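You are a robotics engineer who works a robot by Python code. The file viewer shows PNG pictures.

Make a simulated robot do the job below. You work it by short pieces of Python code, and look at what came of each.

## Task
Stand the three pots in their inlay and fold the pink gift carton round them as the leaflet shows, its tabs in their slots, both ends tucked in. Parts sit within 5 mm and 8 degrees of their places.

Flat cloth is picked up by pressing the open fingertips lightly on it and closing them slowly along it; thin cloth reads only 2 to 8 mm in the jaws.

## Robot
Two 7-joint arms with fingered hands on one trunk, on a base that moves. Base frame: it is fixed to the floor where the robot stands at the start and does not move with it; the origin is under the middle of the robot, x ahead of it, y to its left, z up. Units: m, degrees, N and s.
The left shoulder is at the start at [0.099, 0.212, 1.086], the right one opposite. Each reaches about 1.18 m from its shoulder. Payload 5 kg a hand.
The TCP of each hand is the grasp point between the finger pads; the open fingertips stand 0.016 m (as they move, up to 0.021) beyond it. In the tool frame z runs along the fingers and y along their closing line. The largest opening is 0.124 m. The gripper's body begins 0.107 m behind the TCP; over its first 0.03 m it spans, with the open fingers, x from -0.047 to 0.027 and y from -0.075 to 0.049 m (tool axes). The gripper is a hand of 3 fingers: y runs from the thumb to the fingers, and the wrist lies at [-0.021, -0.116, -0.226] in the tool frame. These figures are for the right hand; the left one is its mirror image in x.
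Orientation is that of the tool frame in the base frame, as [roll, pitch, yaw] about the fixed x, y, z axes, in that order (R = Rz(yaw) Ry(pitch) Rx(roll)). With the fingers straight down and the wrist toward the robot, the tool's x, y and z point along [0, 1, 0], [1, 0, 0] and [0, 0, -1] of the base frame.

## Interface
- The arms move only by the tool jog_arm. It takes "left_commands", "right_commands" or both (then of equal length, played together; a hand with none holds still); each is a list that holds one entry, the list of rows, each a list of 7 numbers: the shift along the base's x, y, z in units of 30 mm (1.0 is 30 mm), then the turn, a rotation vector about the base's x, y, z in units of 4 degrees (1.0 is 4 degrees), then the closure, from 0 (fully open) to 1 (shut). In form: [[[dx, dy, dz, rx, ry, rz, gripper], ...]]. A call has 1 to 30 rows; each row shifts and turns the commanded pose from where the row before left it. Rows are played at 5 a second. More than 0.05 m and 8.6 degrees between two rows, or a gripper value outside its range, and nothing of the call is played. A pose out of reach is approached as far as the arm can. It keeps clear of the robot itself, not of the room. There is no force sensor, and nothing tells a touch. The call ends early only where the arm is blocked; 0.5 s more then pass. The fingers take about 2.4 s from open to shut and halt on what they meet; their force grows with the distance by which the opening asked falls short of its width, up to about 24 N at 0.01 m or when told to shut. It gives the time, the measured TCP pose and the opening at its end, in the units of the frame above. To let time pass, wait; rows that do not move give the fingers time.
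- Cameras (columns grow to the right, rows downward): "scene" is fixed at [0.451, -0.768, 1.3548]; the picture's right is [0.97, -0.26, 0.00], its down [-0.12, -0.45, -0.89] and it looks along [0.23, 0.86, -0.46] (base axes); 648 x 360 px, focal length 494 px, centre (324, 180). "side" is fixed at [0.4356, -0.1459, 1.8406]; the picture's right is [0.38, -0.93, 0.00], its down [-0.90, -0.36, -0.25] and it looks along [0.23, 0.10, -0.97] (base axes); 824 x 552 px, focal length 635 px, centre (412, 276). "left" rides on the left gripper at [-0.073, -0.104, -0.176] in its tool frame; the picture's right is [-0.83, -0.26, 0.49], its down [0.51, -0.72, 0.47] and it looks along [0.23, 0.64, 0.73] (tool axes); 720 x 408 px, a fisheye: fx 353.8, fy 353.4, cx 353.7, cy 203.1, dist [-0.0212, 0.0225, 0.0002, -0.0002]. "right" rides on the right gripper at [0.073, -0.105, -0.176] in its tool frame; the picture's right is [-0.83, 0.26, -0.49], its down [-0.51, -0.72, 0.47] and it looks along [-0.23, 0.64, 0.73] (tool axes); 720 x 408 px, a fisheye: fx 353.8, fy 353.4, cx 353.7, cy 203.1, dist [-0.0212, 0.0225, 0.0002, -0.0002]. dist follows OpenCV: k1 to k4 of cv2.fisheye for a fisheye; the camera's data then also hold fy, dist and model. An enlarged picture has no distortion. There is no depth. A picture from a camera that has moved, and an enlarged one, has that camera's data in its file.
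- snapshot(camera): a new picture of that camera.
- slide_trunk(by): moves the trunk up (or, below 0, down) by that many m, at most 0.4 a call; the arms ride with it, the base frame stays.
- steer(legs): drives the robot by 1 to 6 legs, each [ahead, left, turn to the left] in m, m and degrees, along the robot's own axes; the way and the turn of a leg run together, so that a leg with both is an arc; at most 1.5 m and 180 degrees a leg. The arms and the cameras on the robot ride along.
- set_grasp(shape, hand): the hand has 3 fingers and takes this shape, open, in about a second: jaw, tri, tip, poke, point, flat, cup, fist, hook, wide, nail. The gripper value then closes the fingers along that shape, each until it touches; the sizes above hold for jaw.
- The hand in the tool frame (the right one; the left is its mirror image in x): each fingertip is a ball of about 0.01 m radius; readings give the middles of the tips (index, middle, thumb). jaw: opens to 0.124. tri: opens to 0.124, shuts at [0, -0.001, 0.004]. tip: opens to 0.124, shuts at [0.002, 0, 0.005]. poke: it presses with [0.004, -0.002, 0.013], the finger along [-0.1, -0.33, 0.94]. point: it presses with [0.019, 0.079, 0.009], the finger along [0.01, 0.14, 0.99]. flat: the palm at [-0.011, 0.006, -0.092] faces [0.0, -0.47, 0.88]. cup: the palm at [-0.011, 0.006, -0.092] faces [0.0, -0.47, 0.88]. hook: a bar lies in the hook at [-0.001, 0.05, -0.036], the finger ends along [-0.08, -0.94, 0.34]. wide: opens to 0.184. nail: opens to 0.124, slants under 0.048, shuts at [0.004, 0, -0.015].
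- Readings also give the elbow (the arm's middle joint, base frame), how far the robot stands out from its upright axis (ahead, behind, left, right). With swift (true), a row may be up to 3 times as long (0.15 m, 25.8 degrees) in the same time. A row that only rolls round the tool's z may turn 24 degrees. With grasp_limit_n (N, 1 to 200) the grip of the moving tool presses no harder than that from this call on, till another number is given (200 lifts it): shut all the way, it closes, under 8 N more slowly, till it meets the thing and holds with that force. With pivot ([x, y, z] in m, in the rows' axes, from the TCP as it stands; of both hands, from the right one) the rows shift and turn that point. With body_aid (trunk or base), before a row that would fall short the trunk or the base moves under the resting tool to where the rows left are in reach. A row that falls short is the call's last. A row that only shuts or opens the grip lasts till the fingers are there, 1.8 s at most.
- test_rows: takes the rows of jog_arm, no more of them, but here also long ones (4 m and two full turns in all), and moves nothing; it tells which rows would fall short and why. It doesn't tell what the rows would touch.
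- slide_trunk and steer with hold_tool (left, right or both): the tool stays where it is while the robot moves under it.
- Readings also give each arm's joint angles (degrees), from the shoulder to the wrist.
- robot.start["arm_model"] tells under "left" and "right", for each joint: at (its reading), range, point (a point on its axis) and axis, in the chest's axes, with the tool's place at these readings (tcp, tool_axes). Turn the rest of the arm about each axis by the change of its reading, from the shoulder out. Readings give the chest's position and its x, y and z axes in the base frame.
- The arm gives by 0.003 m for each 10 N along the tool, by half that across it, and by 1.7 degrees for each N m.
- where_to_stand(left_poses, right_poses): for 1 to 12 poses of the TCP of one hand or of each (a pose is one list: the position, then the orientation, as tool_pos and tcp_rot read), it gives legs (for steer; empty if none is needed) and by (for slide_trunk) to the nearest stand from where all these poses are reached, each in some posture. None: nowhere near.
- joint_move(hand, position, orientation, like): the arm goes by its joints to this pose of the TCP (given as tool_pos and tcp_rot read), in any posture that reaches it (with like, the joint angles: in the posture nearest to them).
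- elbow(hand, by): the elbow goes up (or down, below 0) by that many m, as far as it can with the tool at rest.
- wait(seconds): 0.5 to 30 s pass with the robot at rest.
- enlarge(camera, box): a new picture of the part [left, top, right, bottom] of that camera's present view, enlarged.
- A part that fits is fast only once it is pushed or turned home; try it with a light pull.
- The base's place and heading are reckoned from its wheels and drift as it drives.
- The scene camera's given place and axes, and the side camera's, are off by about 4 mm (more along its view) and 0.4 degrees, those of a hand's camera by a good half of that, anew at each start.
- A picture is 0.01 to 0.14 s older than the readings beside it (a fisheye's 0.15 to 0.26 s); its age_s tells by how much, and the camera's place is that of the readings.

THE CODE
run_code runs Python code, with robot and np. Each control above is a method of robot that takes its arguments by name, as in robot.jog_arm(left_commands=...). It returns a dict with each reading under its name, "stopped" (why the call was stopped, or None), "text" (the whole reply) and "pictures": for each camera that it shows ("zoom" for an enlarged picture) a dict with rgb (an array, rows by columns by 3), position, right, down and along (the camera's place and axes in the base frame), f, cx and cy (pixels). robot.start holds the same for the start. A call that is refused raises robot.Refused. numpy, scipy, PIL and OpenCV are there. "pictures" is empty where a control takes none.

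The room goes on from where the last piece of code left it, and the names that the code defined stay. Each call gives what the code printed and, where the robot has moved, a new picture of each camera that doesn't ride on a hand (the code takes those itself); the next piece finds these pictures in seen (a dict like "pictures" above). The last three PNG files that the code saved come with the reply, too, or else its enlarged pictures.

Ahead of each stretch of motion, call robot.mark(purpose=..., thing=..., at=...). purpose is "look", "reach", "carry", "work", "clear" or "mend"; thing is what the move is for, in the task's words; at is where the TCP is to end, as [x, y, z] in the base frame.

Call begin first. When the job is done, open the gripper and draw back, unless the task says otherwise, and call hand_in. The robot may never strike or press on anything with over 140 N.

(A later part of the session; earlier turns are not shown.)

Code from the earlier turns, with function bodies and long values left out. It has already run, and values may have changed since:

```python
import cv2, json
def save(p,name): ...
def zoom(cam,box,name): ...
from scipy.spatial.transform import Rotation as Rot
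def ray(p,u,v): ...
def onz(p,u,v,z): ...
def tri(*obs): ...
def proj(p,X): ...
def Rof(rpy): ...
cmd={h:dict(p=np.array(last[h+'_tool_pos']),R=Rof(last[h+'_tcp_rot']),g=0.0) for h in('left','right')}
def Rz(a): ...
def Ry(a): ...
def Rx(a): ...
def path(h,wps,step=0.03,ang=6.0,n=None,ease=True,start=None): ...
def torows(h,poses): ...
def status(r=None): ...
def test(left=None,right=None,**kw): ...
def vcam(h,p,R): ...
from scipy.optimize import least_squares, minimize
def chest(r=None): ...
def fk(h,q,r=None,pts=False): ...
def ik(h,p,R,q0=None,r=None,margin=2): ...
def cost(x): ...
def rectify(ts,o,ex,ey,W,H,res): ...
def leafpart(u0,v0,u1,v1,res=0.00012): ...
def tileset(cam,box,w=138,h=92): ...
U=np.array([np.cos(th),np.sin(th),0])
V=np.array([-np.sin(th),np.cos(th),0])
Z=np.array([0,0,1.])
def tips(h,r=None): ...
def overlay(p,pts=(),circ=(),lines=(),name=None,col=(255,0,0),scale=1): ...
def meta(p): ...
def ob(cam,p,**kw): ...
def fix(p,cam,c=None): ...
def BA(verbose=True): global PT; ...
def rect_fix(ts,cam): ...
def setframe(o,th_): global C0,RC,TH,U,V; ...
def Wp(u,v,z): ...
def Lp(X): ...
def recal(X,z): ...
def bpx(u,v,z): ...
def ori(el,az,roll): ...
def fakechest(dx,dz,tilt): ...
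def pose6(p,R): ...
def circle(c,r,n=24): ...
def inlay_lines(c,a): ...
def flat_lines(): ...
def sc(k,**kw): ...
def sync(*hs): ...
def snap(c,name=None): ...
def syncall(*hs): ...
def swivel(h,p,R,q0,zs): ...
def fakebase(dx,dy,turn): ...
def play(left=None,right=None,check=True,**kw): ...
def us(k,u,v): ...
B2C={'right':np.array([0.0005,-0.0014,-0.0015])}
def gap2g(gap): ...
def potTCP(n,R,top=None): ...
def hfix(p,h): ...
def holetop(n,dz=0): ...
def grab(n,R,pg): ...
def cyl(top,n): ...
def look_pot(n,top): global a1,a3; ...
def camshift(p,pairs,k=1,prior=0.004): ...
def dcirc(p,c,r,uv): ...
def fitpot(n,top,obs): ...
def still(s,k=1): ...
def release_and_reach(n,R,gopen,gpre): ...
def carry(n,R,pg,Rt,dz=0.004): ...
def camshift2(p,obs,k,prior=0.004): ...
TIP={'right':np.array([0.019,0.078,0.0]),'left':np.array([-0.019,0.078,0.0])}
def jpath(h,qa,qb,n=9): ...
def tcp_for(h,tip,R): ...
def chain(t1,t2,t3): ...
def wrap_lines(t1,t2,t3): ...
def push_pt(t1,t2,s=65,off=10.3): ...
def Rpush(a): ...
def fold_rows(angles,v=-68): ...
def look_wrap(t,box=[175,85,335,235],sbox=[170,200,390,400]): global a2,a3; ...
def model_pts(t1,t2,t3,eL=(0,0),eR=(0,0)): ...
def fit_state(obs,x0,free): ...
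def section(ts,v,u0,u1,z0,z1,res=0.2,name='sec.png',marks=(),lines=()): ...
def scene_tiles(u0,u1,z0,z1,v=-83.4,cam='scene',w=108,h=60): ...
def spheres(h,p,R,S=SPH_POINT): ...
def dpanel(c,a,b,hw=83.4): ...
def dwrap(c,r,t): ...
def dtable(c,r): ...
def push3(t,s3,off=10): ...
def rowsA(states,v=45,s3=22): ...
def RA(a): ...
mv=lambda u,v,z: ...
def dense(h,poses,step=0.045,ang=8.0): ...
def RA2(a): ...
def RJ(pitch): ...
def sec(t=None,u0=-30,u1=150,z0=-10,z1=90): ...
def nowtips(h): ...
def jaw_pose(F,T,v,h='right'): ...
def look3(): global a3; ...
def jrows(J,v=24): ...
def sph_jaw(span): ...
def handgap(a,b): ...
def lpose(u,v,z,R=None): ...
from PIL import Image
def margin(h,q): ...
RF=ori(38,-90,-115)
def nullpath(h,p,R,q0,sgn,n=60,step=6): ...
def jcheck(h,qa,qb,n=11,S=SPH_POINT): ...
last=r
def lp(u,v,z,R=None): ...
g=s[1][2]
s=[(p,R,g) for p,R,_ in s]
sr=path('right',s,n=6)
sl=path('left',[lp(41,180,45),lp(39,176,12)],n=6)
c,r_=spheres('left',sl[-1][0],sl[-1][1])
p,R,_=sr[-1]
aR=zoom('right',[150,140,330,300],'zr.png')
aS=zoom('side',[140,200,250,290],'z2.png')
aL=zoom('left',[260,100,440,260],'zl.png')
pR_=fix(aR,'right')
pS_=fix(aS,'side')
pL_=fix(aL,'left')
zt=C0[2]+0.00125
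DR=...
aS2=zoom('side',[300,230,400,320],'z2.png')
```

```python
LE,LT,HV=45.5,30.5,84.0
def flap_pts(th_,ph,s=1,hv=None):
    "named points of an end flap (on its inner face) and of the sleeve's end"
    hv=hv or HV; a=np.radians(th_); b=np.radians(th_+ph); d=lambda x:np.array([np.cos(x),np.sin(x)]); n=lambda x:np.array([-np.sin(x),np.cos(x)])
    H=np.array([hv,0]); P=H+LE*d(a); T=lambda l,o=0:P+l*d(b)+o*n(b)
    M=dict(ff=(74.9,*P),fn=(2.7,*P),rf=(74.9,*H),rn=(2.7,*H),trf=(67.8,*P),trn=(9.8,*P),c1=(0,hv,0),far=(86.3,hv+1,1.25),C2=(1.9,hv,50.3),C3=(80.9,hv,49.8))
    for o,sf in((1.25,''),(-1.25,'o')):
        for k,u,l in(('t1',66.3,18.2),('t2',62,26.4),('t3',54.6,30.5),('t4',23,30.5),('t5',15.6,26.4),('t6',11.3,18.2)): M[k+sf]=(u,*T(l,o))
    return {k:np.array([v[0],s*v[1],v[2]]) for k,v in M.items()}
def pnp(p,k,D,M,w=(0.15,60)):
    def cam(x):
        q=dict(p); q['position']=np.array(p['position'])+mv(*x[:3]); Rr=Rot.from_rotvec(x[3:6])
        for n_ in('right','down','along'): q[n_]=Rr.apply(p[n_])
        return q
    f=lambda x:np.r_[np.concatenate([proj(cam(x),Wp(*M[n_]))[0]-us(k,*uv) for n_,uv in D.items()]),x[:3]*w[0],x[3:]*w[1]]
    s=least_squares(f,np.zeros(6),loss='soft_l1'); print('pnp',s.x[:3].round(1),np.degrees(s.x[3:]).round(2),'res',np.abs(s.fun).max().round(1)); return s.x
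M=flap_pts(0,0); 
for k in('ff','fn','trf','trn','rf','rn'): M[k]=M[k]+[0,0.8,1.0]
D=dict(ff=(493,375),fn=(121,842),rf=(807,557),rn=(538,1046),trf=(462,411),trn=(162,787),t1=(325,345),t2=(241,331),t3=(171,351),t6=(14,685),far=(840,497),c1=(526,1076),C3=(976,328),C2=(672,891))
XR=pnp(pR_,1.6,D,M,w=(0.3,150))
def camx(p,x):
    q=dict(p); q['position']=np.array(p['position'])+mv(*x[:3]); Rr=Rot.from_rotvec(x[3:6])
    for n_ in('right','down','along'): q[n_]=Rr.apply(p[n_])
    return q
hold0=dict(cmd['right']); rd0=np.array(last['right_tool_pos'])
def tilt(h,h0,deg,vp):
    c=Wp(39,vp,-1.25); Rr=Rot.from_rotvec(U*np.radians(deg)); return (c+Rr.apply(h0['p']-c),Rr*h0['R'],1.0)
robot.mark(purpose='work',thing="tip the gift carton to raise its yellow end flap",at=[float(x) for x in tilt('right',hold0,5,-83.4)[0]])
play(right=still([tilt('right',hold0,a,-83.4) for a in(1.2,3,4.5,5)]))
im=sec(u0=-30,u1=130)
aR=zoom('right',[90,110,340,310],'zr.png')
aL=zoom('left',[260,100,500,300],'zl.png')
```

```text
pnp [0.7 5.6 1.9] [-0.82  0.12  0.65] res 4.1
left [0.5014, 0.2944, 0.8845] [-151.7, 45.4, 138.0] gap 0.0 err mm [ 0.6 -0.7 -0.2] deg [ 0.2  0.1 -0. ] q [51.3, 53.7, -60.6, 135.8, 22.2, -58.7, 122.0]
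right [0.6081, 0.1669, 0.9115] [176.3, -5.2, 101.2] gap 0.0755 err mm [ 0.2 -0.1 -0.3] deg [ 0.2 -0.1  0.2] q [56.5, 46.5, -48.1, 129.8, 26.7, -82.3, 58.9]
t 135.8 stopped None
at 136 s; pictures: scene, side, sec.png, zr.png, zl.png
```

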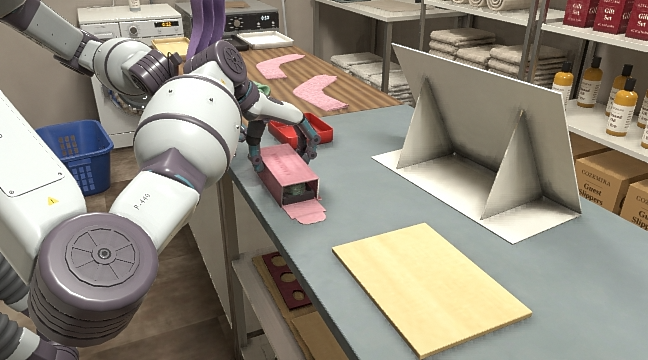

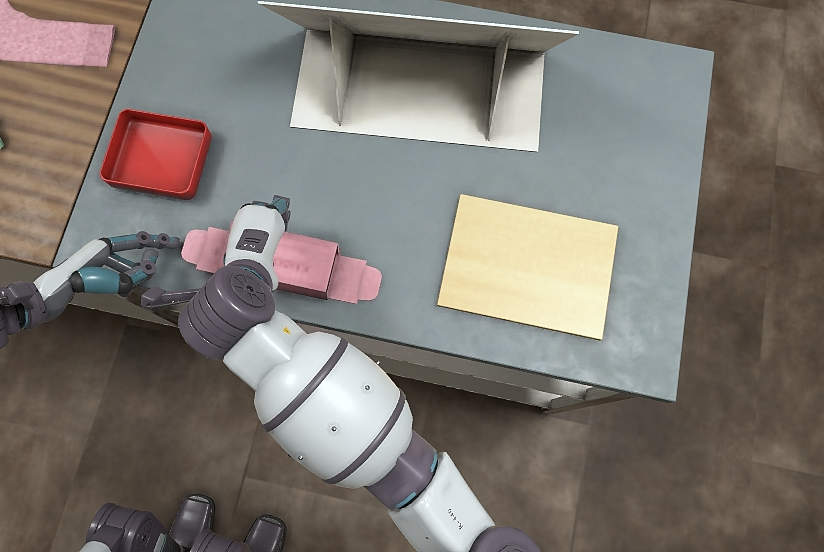

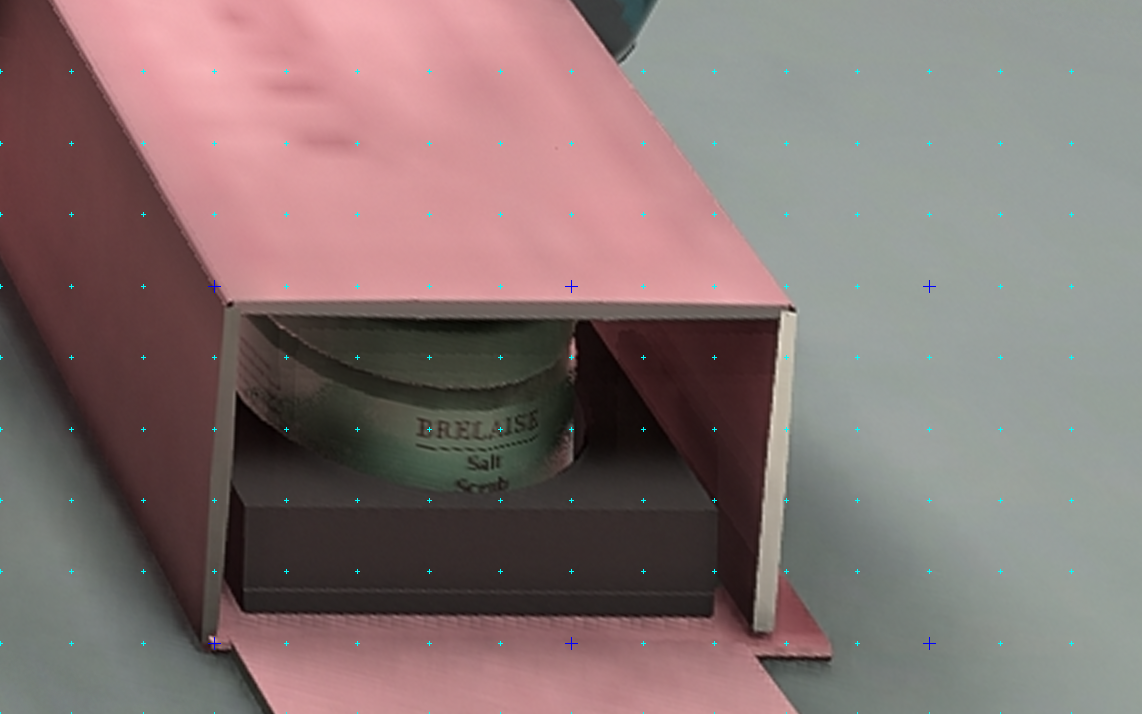

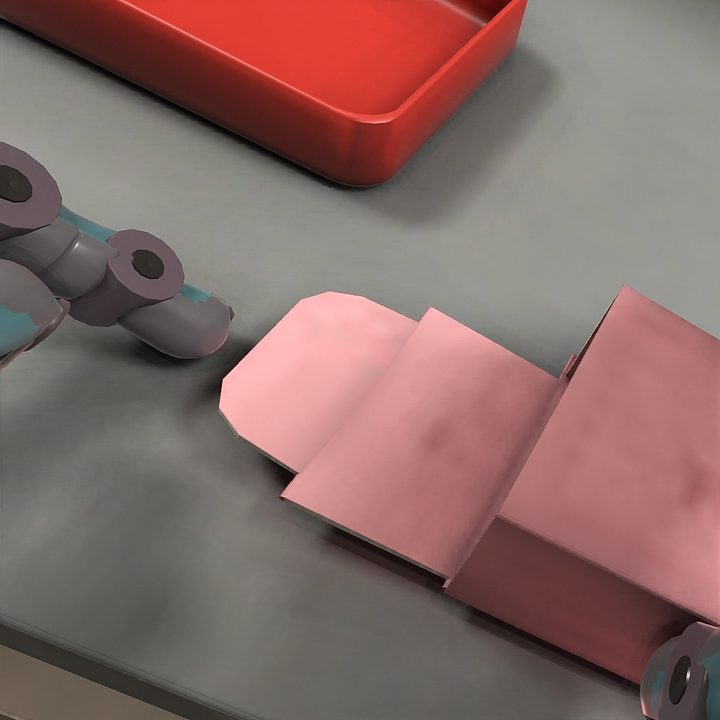

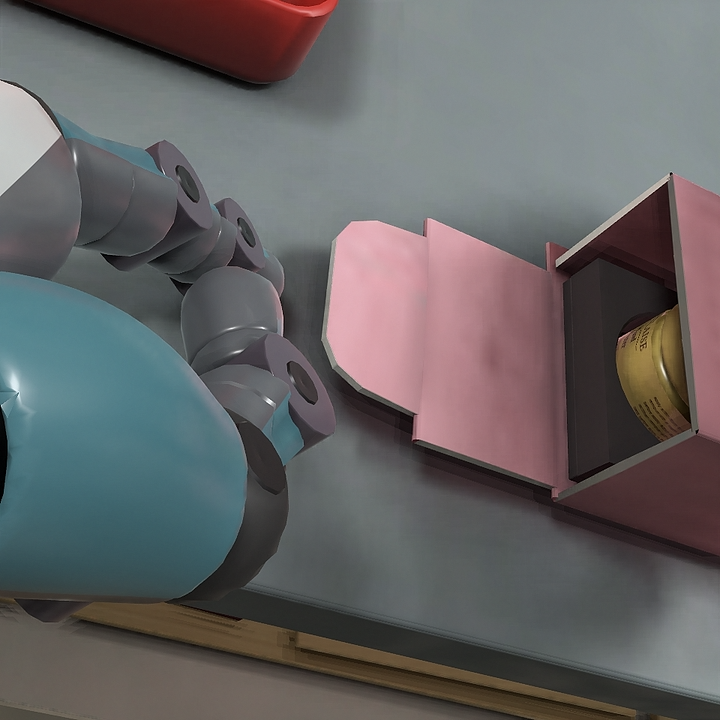

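```python
pR_=fix(aR,'right'); pL_=fix(aL,'left')
for k,a,b in [('t1',(362,297),(381,222)),('t2',(329,292),(351,221)),('t3',(299,301),(335,238)),('t4',(222,379),(326,335)),('t6',(238,434),(357,386)),('ff',(430,307),(428,219)),('fn',(281,498),(414,440)),('C3',(624,285),(671,176)),('C2',(497,516),(695,431)),('c1',(445,587),(554,497))]:
    X,e=tri((pR_,*a),(pL_,*b)); print(k,Lp(X).round(1),e)
print(Lp(tips('left'))[0])
```

```text
t1 [ 62.2 141.8  22.2] [0.1, 0.1]
t2 [ 59.7 150.2  21.1] [0.3, 0.3]
t3 [ 52.3 154.5  21.4] [0.2, 0.2]
t4 [ 21.3 154.7  22.2] [0.4, 0.4]
t6 [ 11.4 143.7  19. ] [0.6, 0.6]
ff [ 72.1 125.4  18.8] [0.0, 0.0]
fn [  1.7 126.1  17.5] [0.7, 0.7]
C3 [78.2 75.6 61.1] [0.4, 0.4]
C2 [ 0.8 76.7 60.5] [0.9, 0.9]
c1 [-0.8 80.5 12.9] [0.7, 0.7]
[ 37.6996 171.4108  10.1984]
at 136 s; pictures: none, as the robot has not moved
```

```python
B2C['left']=np.array([-0.0012,-0.0033,-0.0004]); RB=8.0
e2=lambda a:np.array([np.cos(np.radians(a)),np.sin(np.radians(a))])
def tuck_xy(th_,ph,l=None,o=0): return np.array([HV,0])+LE*e2(th_)+(LT if l is None else l)*e2(th_+ph)+o*e2(th_+ph+90)
def ball_corner(th_,ph,beta): return tuck_xy(th_,ph,None,-1.25)+RB*e2(beta)
def tiltxy(X,a):
    c=np.array([-83.4,-1.25]); d=X-c; ca,sa=e2(a); return c+[ca*d[0]-sa*d[1],sa*d[0]+ca*d[1]]
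UL=38.5
def lift_rows():
    out=[(5,np.array([168,10.7]))]
    for a,t_,s in [(5,0,3),(4,7,3),(2.5,15,2.5),(1,23,1.5),(0,31,0.5),(0,39,0),(0,46,0),(0,50,0)]:
        ph=8*min(1,t_/18); b=max(-52-a,t_+ph-75); out.append((a,tiltxy(ball_corner(t_,ph,b),a)-s*e2(38)))
    return out
LR=lift_rows(); print([(a,x.round(1).tolist()) for a,x in LR])
sl=[lp(UL,*x) for a,x in LR]; sr=[tilt('right',hold0,a,-83.4) for a,x in LR]
print([handgap(spheres('left',a[0],a[1]),spheres('right',b[0],b[1],sph_jaw(98)))[0] for a,b in zip(sl,sr)])
robot.mark(purpose='work',thing="fold up the yellow end flap of the gift carton",at=[float(x) for x in sl[-1][0]])
play(left=still(sl),right=still(sr))
def flap_lines(th_,ph,s=1):
    M=flap_pts(th_,ph,s); W_=lambda ks:[Wp(*M[k]) for k in ks]
    return [W_(['rf','ff','fn','rn']),W_(['trf','t1','t2','t3','t4','t5','t6','trn']),W_(['c1','C2','C3','far'])]
def look_left(th_,ph,box=[150,130,340,310],boxL=[280,90,500,280]):
    global aR,aL,pR_,pL_
    aR=zoom('right',box,'zr.png'); pR_=camx(fix(aR,'right'),XR); pR_['position']=pR_['position']+rd0-np.array(last['right_tool_pos'])+cmd['right']['p']-hold0['p']
    ball=cmd['left']['p']-B2C['left']+cmd['left']['R'].apply(TIP['left']); print('ball cmd',Lp(ball).round(1),'read',Lp(tips('left')[0]).round(1))
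    overlay(pR_,lines=flap_lines(th_,ph),circ=[(ball,RB/1000)],name='zr.png',scale=1.5,col=(0,0,255))
    aL=zoom('left',boxL,'zl.png'); pL_=fix(aL,'left')
look_left(50,8)
```

```text
[(5, [168.0, 10.7]), (5, [161.6, 11.8]), (4, [160.6, 18.4]), (2.5, [158.6, 24.6]), (1, [156.7, 30.2]), (0, [153.6, 36.6]), (0, [148.1, 46.3]), (0, [142.0, 53.8]), (0, [138.1, 57.7])]
[103.9, 97.7, 92.7, 85.7, 79.8, 75.4, 73.3, 70.6, 68.9]
left [0.5071, 0.2592, 0.9309] [-151.6, 45.4, 138.2] gap 0.0 err mm [-0.4  1.4 -0.8] deg [0.1 0.1 0.1] q [55.9, 48.1, -59.9, 138.3, 24.7, -68.0, 122.8]
right [0.6079, 0.1712, 0.905] [176.4, -0.2, 101.0] gap 0.0752 err mm [0.7 0.2 2.2] deg [0.2 0.  0. ] q [58.2, 44.1, -51.1, 129.4, 22.7, -87.1, 57.7]
t 137.9 stopped None
ball cmd [ 38.5 138.1  57.7] read [ 36.  136.8  56.8]
at 138 s; pictures: scene, side, zr.png, zl.png
```

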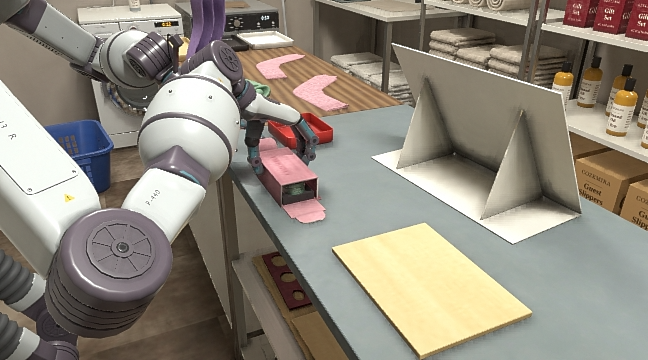

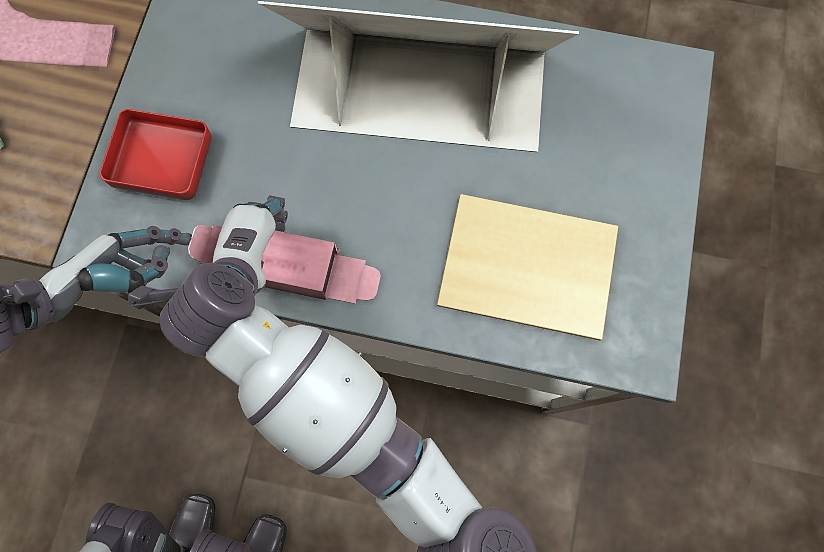

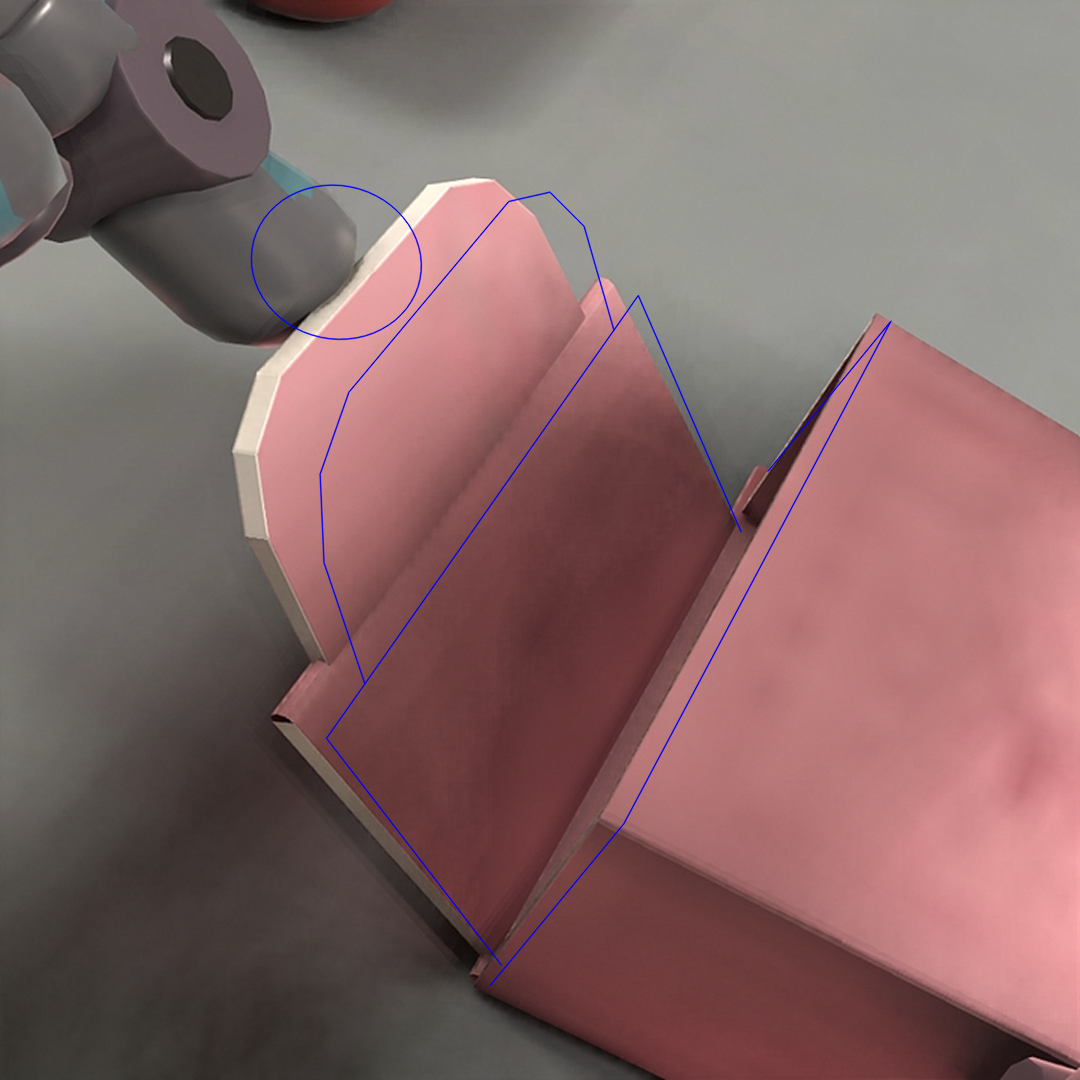

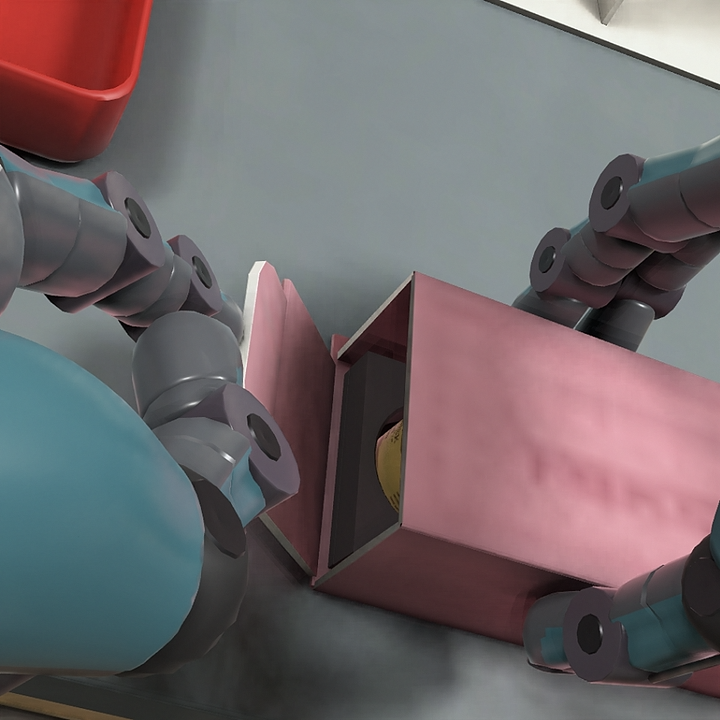

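```python
def fit_flap(p,k,D,x0,s=1,w=(0.4,150),show=True):
    def f(x):
        M=flap_pts(x[6],x[7],s); q=camx(p,x[:6])
        return np.r_[np.concatenate([proj(q,Wp(*M[n_]))[0]-us(k,*uv) for n_,uv in D.items()]),x[:3]*w[0],x[3:6]*w[1],(x[6:]-x0)*0.01]
    r=least_squares(f,np.r_[np.zeros(6),x0],loss='soft_l1'); x=r.x; q=camx(p,x[:6])
    print('cam',x[:3].round(1),np.degrees(x[3:6]).round(2),'theta,phi',x[6:].round(1),'tip',tuck_xy(*x[6:]).round(1),'crease',tuck_xy(*x[6:],0).round(1),'res',dict(zip(D,np.linalg.norm(r.fun[:2*len(D)].reshape(-1,2),axis=1).round(1).tolist())))
    return q,x[6:]
def onu(p,k,uv,u):
    o,d=ray(p,*us(k,*uv)); o_=Lp(o); d_=np.array([d@U,d@V,d@Z]); return (o_+d_*(u-o_[0])/d_[0]).round(1)
D=dict(C3=(877,314),C2=(600,820),c1=(475,976),far=(757,467),ff=(603,283),fn=(282,718),t2=(495,180),t3=(450,184),t4=(279,374),t5=(256,453),t6=(268,538),t3o=(428,185),t4o=(258,374),t5o=(232,452),t6o=(245,539))
q,st=fit_flap(pR_,1.5,D,[45,8])
print(last['left_fingertips'])
for u in(37,38.5,40): print(onu(q,1.5,(268,265),u))
B=onu(q,1.5,(268,265),38.5)
overlay(q,lines=flap_lines(*st),circ=[(Wp(*B),RB/1000)],name='zr.png',scale=1.5,col=(0,0,255))
print('corner',tuck_xy(*st,None,-1.25))
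aS=zoom('side',[150,200,250,290],'z2.png'); overlay(fix(aS,'side'),lines=flap_lines(*st),circ=[(Wp(*B),RB/1000)],name='z2.png',scale=1.3,col=(0,0,255))
```

```text
cam [-0.6 -3.   0.4] [ 0.08 -0.04  0.33] theta,phi [46.   7.2] tip [133.8  57.2] crease [115.6  32.7] res {'C3': 0.4, 'C2': 6.5, 'c1': 1.8, 'far': 1.4, 'ff': 2.6, 'fn': 2.5, 't2': 0.7, 't3': 2.2, 't4': 1.5, 't5': 1.5, 't6': 4.1, 't3o': 0.8, 't4o': 2.6, 't5o': 0.6, 't6o': 1.3}
[[-0.019, 0.0774, -0.0004], [0.0137, -0.0087, -0.069], [-0.0233, 0.0374, -0.0334]]
[ 37.  142.2  52.7]
[ 38.5 142.8  50.6]
[ 40.  143.4  48.5]
corner [134.8402  56.4364]
at 138 s; pictures: zr.png, z2.png
```

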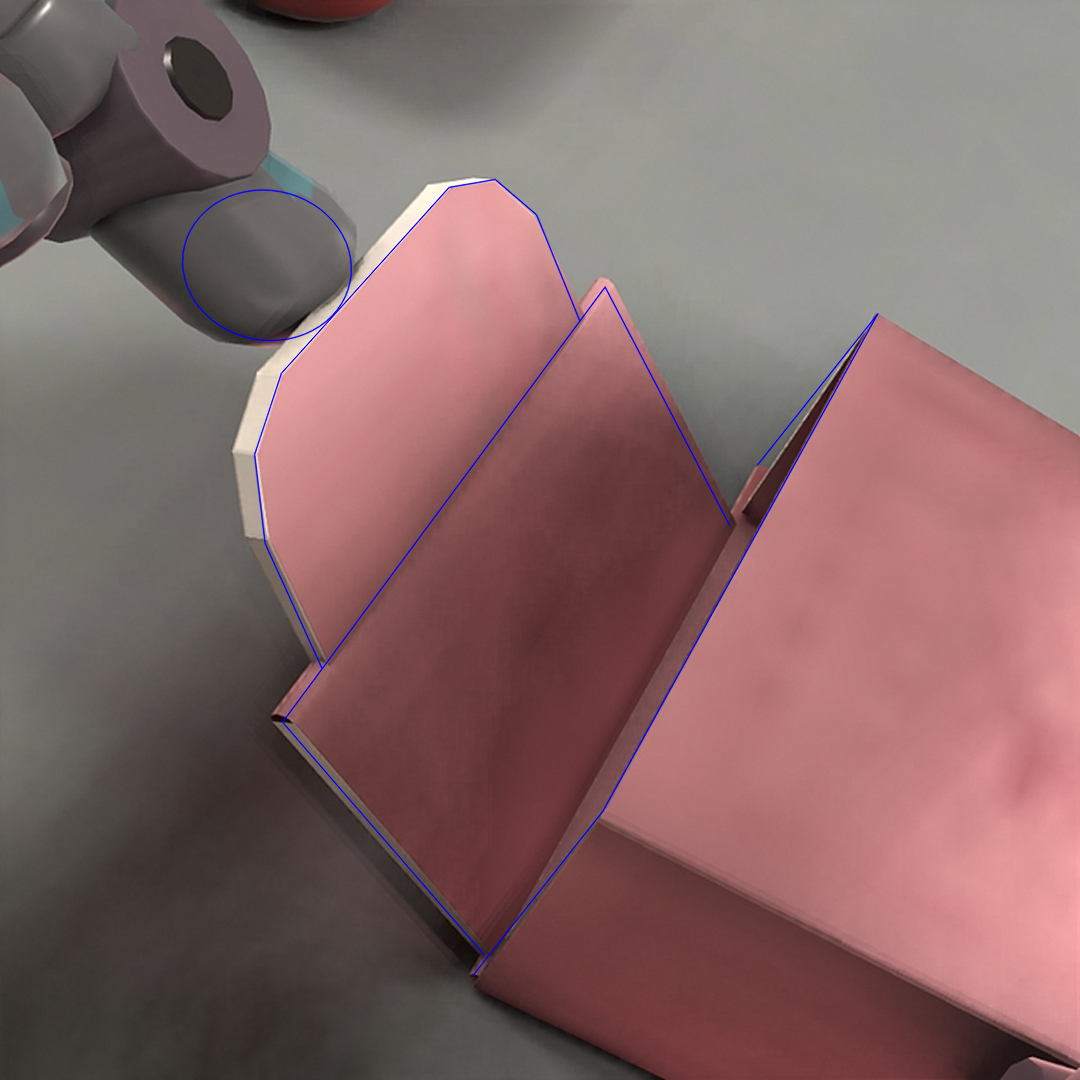

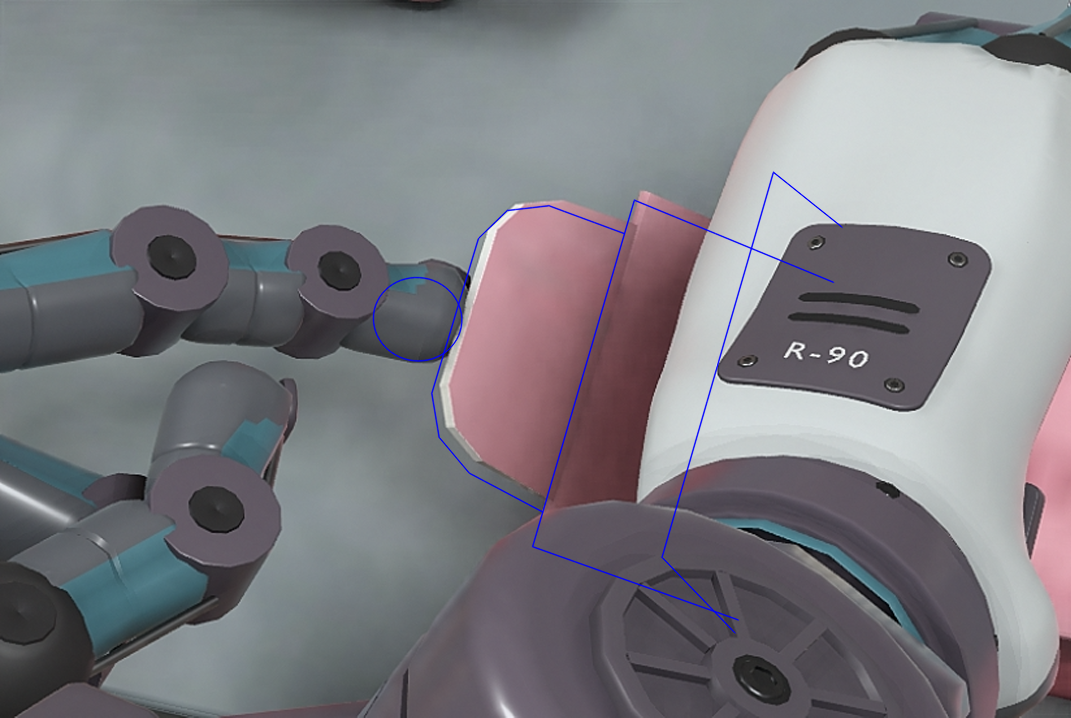

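```python
OFF=np.array([-3.4,2.8]); UL=40
seq=[(52,8,-12),(60,8,0),(67,8,11),(71,8,17)]
sl=[lp(UL,*(ball_corner(*x)+OFF)) for x in seq]; print([(ball_corner(*x)+OFF).round(1) for x in seq])
print([handgap(spheres('left',a[0],a[1]),spheres('right',hold0['p'],hold0['R'],sph_jaw(98)))[0] for a in sl])
robot.mark(purpose='work',thing="fold up the yellow end flap of the gift carton",at=[float(x) for x in sl[-1][0]])
play(left=still(sl))
def look_left(th_,ph,box=[150,130,340,310],boxL=[280,90,500,280],x=None):
    global aR,aL,pR_,pL_
    aR=zoom('right',box,'zr.png'); pR_=camx(fix(aR,'right'),XR); pR_['position']=pR_['position']+rd0-np.array(last['right_tool_pos'])+cmd['right']['p']-hold0['p']
    pR_=camx(pR_,XR2)
    ball=cmd['left']['p']-B2C['left']+cmd['left']['R'].apply(TIP['left']); print('ball cmd',Lp(ball).round(1),'read',Lp(tips('left')[0]).round(1))
    overlay(pR_,lines=flap_lines(th_,ph),circ=[(ball-mv(2.5,*OFF),RB/1000)],name='zr.png',scale=1.5,col=(0,0,255))
    aL=zoom('left',boxL,'zl.png'); pL_=fix(aL,'left')
XR2=np.r_[-0.6,-3,0.4,np.radians([0.08,-0.04,0.33])]
look_left(71,8,box=[160,110,360,310])
aS=zoom('side',[150,200,250,290],'z2.png')
```

```text
[array([132.8,  62.8]), array([123.9,  70. ]), array([115.3,  75.3]), array([110.1,  77.9])]
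[65.2, 54.1, 44.1, 38.5]
left [0.5143, 0.2315, 0.9516] [-151.8, 45.4, 138.0] gap 0.0 err mm [-0.   0.9 -0.2] deg [0.2 0.  0. ] q [58.9, 43.5, -60.3, 138.3, 25.3, -73.2, 123.6]
right [0.6078, 0.1713, 0.9049] [176.4, -0.2, 101.1] gap 0.0753 err mm [0.6 0.3 2.1] deg [0.2 0.  0.1] q [58.2, 44.1, -51.1, 129.4, 22.8, -87.1, 57.6]
t 139.4 stopped None
ball cmd [ 40.  110.1  77.9] read [ 37.9 108.1  76.7]
at 139 s; pictures: scene, side, zr.png, zl.png, z2.png
```

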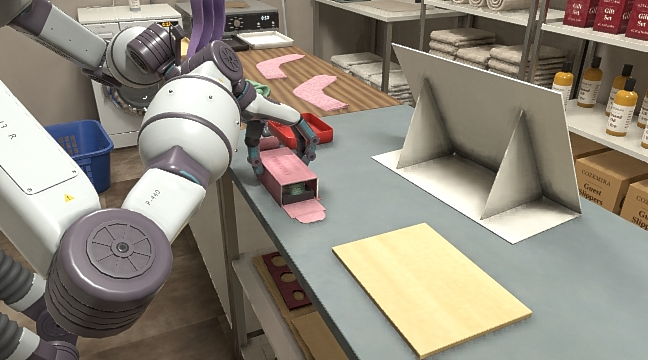

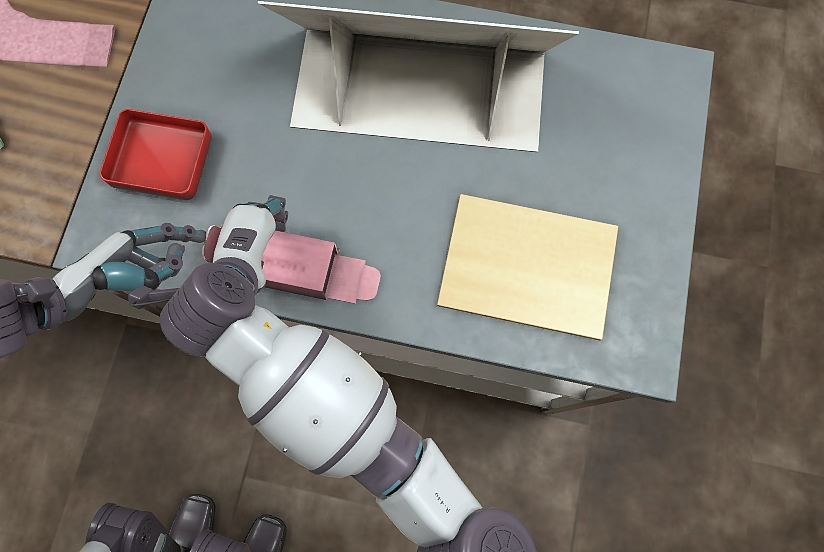

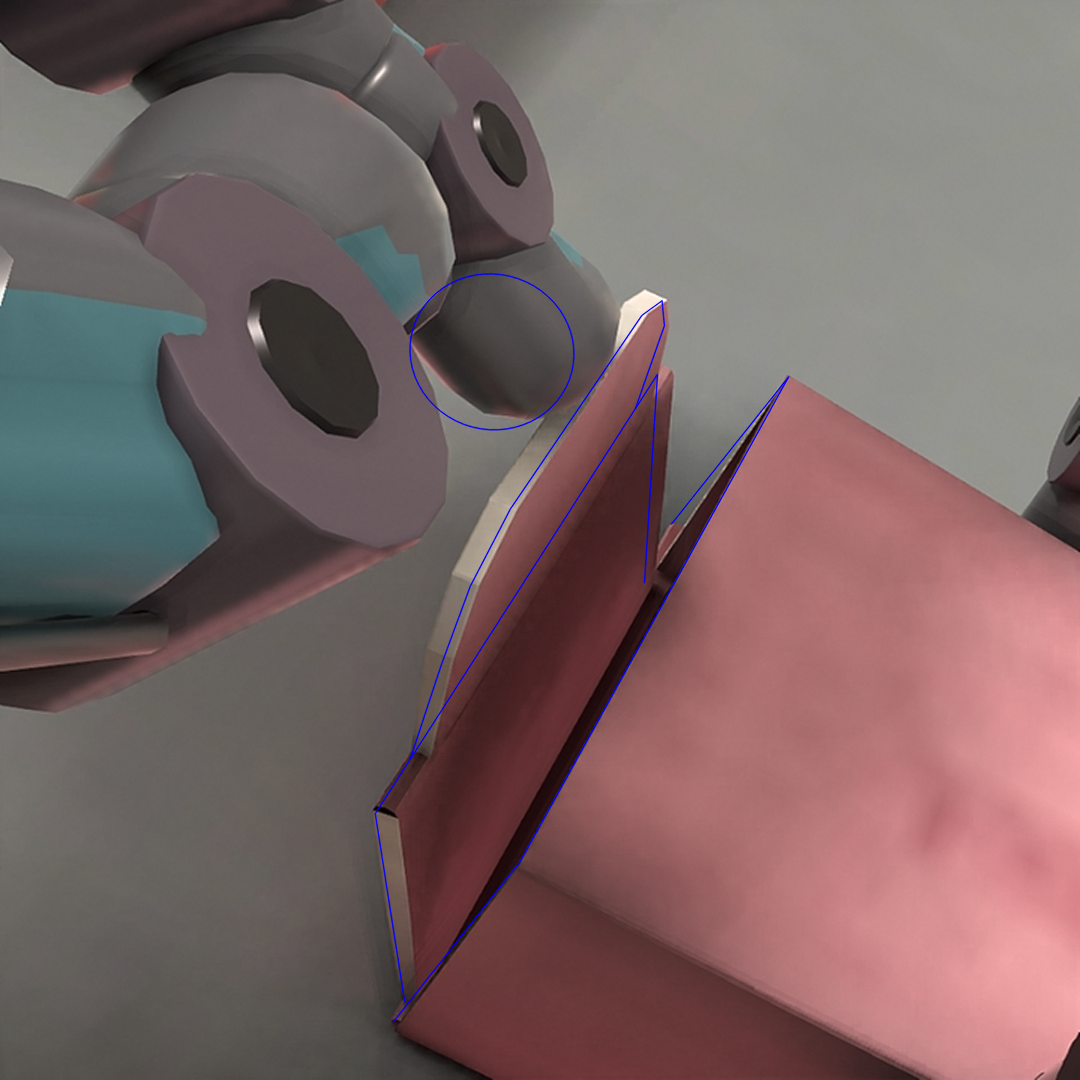

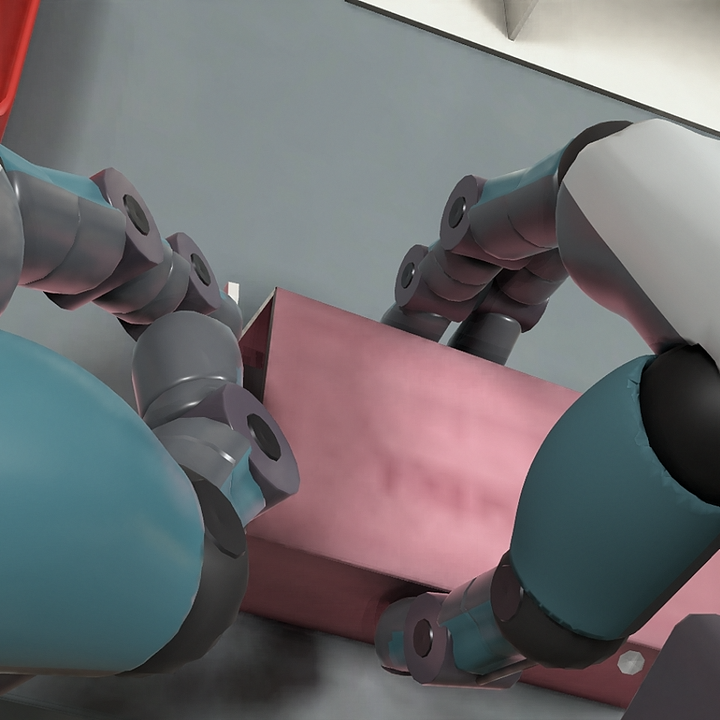

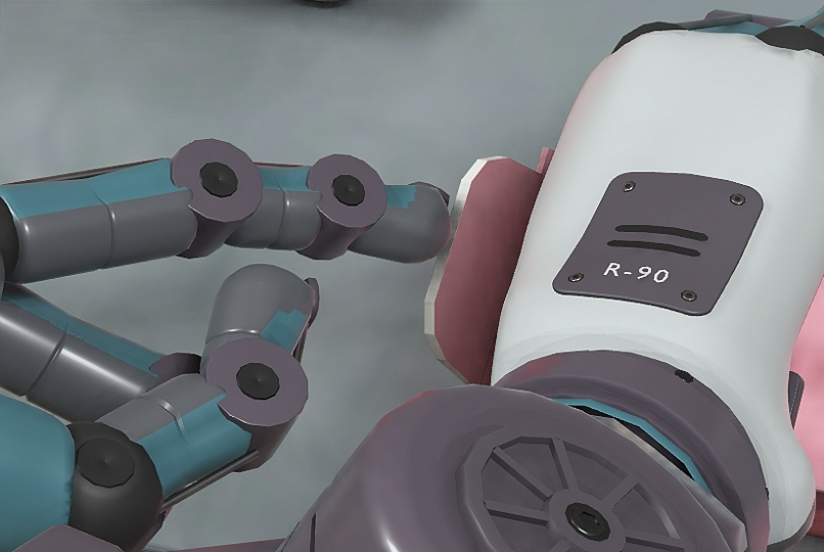

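```python
D=dict(C3=(789,376),C2=(519,866),c1=(397,1022),far=(673,526),ff=(667,371),fn=(386,813),t2=(667,301),t3=(643,315),t4=(512,505),t5=(473,581),t6=(447,656),t2o=(646,290),t3o=(622,304),t4o=(491,499),t5o=(452,572),t6o=(425,649))
q,st=fit_flap(pR_,1.5,D,[73,6])
M=flap_pts(*st); pS_=fix(aS,'side')
DS=dict(t2=(486,159),t3=(469,188),t2o=(477,158),t3o=(460,184),t4=(434,304),t4o=(424,300),t5=(434,336),t5o=(425,332),t6=(444,363),ff=(543,149))
XS=pnp(pS_,1,DS,M,w=(0.3,1e4)); qS=camx(pS_,XS)
for nm,a,b in [('ball',(527,333),(415,228)),('dip',(500,143),(348,190))]:
    X,e=tri((q,*us(1.5,*a)),(qS,*b)); print(nm,Lp(X).round(1),e)
    if nm=='ball': B=Lp(X)
cn=tuck_xy(*st,None,-1.25); d=B[1:]-cn; print('corner',cn,'dist',np.linalg.norm(d),'beta',np.degrees(np.arctan2(d[1],d[0])))
overlay(q,lines=flap_lines(*st),circ=[(Wp(*B),RB/1000)],name='zr.png',scale=1.5,col=(0,0,255))
overlay(qS,lines=flap_lines(*st),circ=[(Wp(*B),RB/1000)],name='z2.png',scale=1.3,col=(0,0,255))
```

```text
cam [-1.1 -1.5 -0.3] [ 0.43 -0.15  0.18] theta,phi [72.3  5.2] tip [104.4  73.1] crease [97.8 43.4] res {'C3': 0.3, 'C2': 5.6, 'c1': 1.2, 'far': 0.5, 'ff': 3.8, 'fn': 0.2, 't2': 1.5, 't3': 1.6, 't4': 0.6, 't5': 1.1, 't6': 3.2, 't2o': 0.6, 't3o': 1.1, 't4o': 2.9, 't5o': 1.3, 't6o': 1.4}
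pnp [-1.9 -0.1  3. ] [-0.  0.  0.] res 6.7
ball [ 39.5 111.3  77.5] [0.2, 0.2]
dip [ 40.3 121.2  98. ] [0.1, 0.1]
corner [105.6178  72.8633] dist 7.357068244039347 beta 38.879943729195936
at 139 s; pictures: zr.png, z2.png
```

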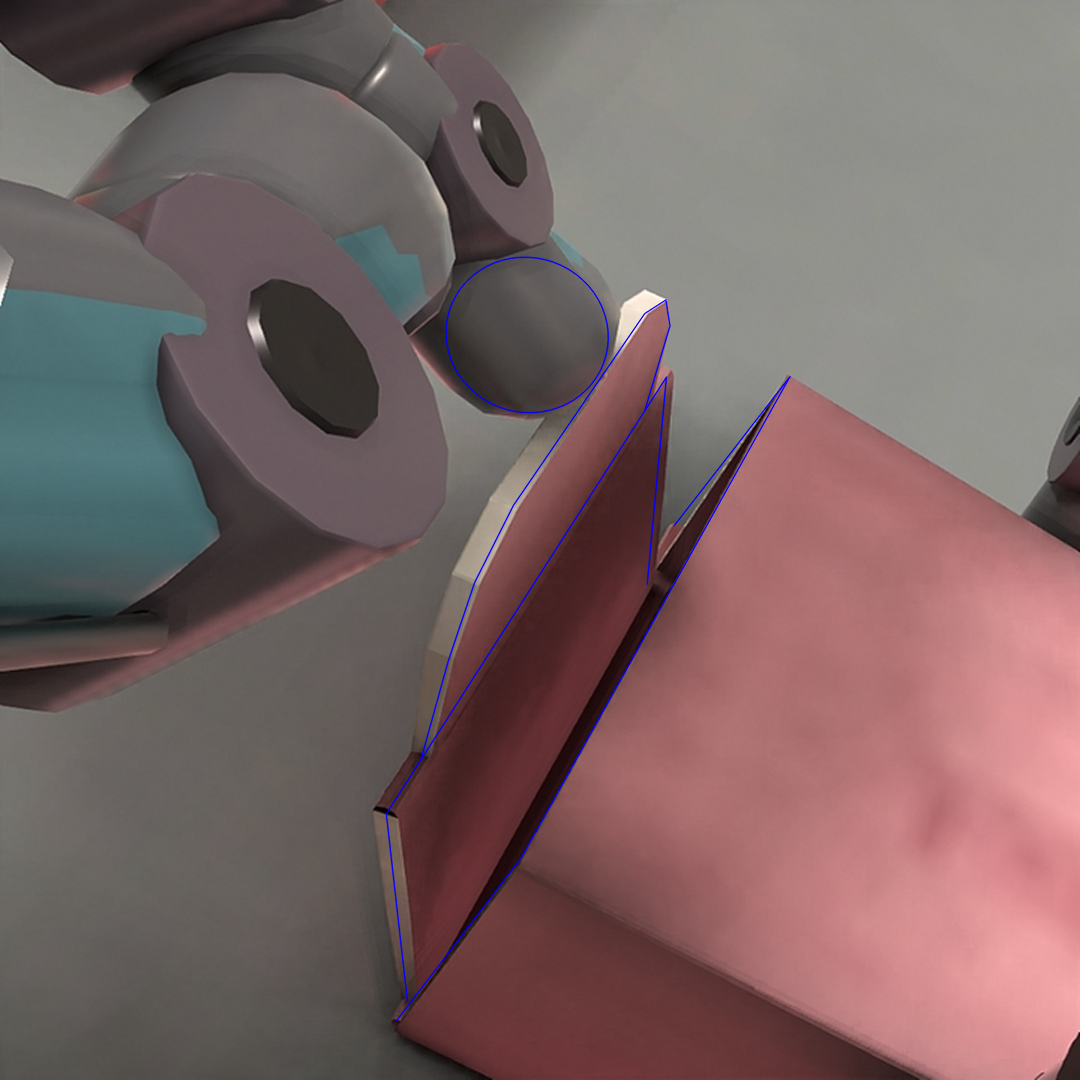

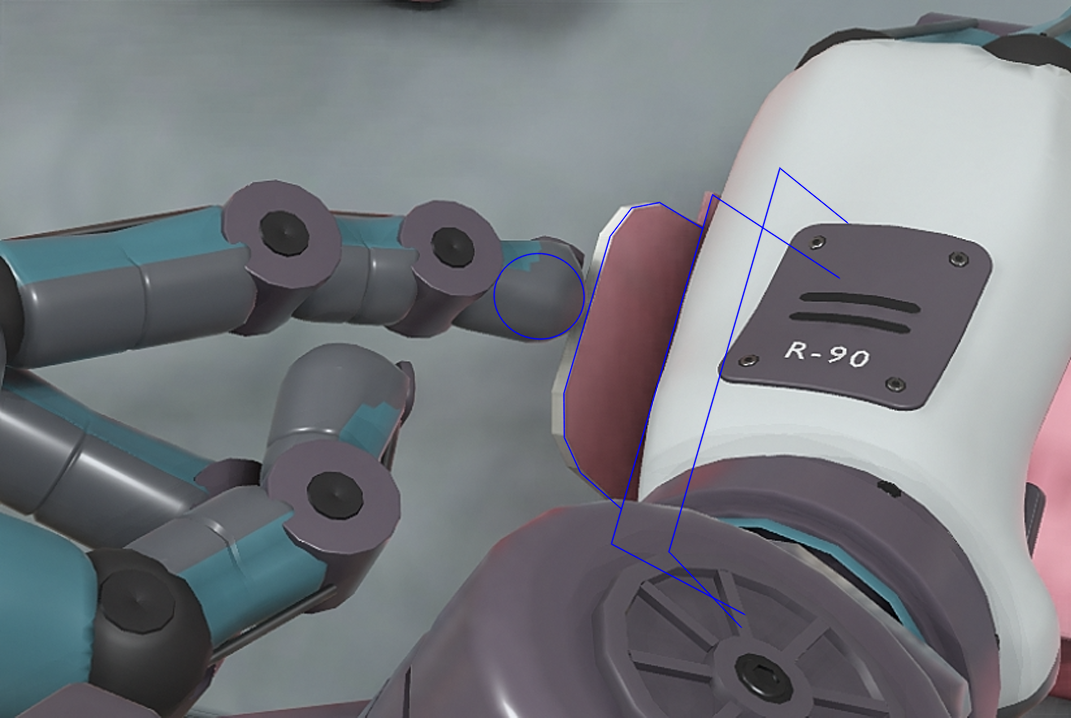

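```python
MT,ME,EL_=90.,110.,18.
def force(th_,ph,d,th_rest,ph_rest):
    "force on the tuck at distance d from its crease, (v,z), N"
    Mt=MT*np.clip((ph-ph_rest)/EL_,-1,1); Mh=ME*np.clip((th_-th_rest)/EL_,-1,1); Fn=Mt/d
    Ft=(Fn*(d+LE*np.cos(np.radians(ph)))-Mh)/(LE*np.sin(np.radians(ph)))
    return Fn*e2(th_+ph+90)-Ft*e2(th_+ph),np.degrees(np.arctan2(Ft,Fn))
RCt=7.5; CC=0.35; OFF0=np.array([-0.7,0.3])
def buckle(seq,beta0,el0,th_rest=54.3):
    out=[]
    for t_,ph,el in seq:
        b=beta0+el-el0; ex=t_+ph-90-b
        if ex<=0: d=LT; X=tuck_xy(t_,ph,None,-1.25)+RCt*e2(b)
        else: d=LT-RCt*np.radians(ex); X=tuck_xy(t_,ph,d,-1.25-RCt)
        F,a=force(t_,ph,d,th_rest,0); print((t_,ph,el),'ball',X.round(1),'F',F.round(1),'cone',round(a-max(0,-ex)),'d',round(d,1),'tip',tuck_xy(t_,ph).round(1))
        out.append((X+CC*F+OFF0,el))
    return out
bs=buckle([(71,14,40),(70,25,43),(69,38,46),(67,51,48),(65,64,48),(62,76,48),(59,86,48),(57.5,90,48)],39,38)
RFe=lambda el:ori(el,-90,-115)
sl=[lp(UL-0.5,*X,RFe(el)) for X,el in bs]; print([X.round(1).tolist() for X,el in bs])
print([handgap(spheres('left',a[0],a[1]),spheres('right',hold0['p'],hold0['R'],sph_jaw(98))) for a in sl])
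```

```text
(71, 14, 40) ball [108.4  78.2] F [-2.8 -6.1] cone 24 d 30.5 tip [101.5  73.4]
(70, 25, 43) ball [103.5  78.5] F [-2.4 -6.3] cone 25 d 30.5 tip [96.9 73.1]
(69, 38, 46) ball [97.7 77.5] F [-1.7 -4.5] cone 22 d 30.5 tip [91.4 71.6]
(67, 51, 48) ball [93.5 75.1] F [-1.3 -3.8] cone 22 d 30.5 tip [87.5 68.8]
(65, 64, 48) ball [89.9 71.4] F [-1.  -3.4] cone 25 d 30.5 tip [84.  64.9]
(62, 76, 48) ball [88.5 67.2] F [-0.7 -3.3] cone 29 d 30.5 tip [82.7 60.6]
(59, 86, 48) ball [88.1 63.2] F [-0.5 -3.4] cone 27 d 29.7 tip [82.5 56.5]
(57.5, 90, 48) ball [88.4 61.5] F [-0.3 -3.4] cone 27 d 29.4 tip [82.7 54.8]
[[106.7, 76.4], [102.0, 76.6], [96.4, 76.2], [92.3, 74.0], [88.9, 70.5], [87.5, 66.3], [87.3, 62.3], [87.5, 60.6]]
[(32.7, (8, 18)), (23.5, (8, 18)), (14.2, (8, 18)), (9.5, (8, 18)), (9.9, (8, 18)), (12.3, (8, 18)), (15.3, (8, 18)), (16.8, (8, 18))]
at 139 s; pictures: none, as the robot has not moved
```

```python
bs=buckle([(71,14,39),(70,25,41),(69,38,43),(67,51,44),(65,64,44),(62,76,44),(59,86,44),(57.5,90,44)],39,38)
rolls=[-113,-111,-109,-107,-106,-106,-106,-106]
sl=[lp(UL-0.5,*X,ori(el,-90,ro)) for (X,el),ro in zip(bs,rolls)]
print([handgap(spheres('left',a[0],a[1]),spheres('right',hold0['p'],hold0['R'],sph_jaw(98))) for a in sl])
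robot.mark(purpose='work',thing="bend the tuck of the yellow end flap",at=[float(x) for x in sl[-1][0]])
play(left=still(sl))
OFF=OFF0+[-0.1,-1.2]
look_left(57.5,90,box=[160,110,360,310])
aS=zoom('side',[150,200,250,290],'z2.png')
```

```text
(71, 14, 39) ball [108.5  78.1] F [-2.8 -6.1] cone 25 d 30.5 tip [101.5  73.4]
(70, 25, 41) ball [103.7  78.3] F [-2.4 -6.3] cone 27 d 30.5 tip [96.9 73.1]
(69, 38, 43) ball [98.  77.2] F [-1.7 -4.5] cone 25 d 30.5 tip [91.4 71.6]
(67, 51, 44) ball [93.9 74.7] F [-1.3 -3.8] cone 26 d 30.5 tip [87.5 68.8]
(65, 64, 44) ball [90.3 71. ] F [-1.  -3.4] cone 29 d 30.5 tip [84.  64.9]
(62, 76, 44) ball [88.8 66.8] F [-0.7 -3.4] cone 30 d 30.1 tip [82.7 60.6]
(59, 86, 44) ball [88.5 62.9] F [-0.5 -3.4] cone 27 d 29.2 tip [82.5 56.5]
(57.5, 90, 44) ball [88.8 61.3] F [-0.4 -3.5] cone 26 d 28.9 tip [82.7 54.8]
[(37.6, (8, 18)), (33.4, (8, 18)), (29.1, (8, 18)), (29.2, (8, 18)), (31.1, (8, 18)), (31.7, (17, 18)), (29.3, (17, 18)), (28.6, (17, 18))]
left [0.5144, 0.2182, 0.9264] [-164.7, 44.0, 123.5] gap 0.0 err mm [-0.7  2.4  2.1] deg [ 0.  -0.5  0.5] q [59.4, 41.9, -65.3, 136.7, 17.5, -72.3, 117.1]
right [0.6078, 0.1709, 0.9048] [176.4, -0.1, 100.8] gap 0.0753 err mm [ 0.6 -0.1  2. ] deg [ 0.1  0.  -0.2] q [58.2, 44.1, -51.0, 129.4, 22.8, -87.1, 57.6]
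t 141.4 stopped None
ball cmd [39.5 88.  60.4] read [38.8 88.5 63. ]
at 141 s; pictures: scene, side, zr.png, zl.png, z2.png
```

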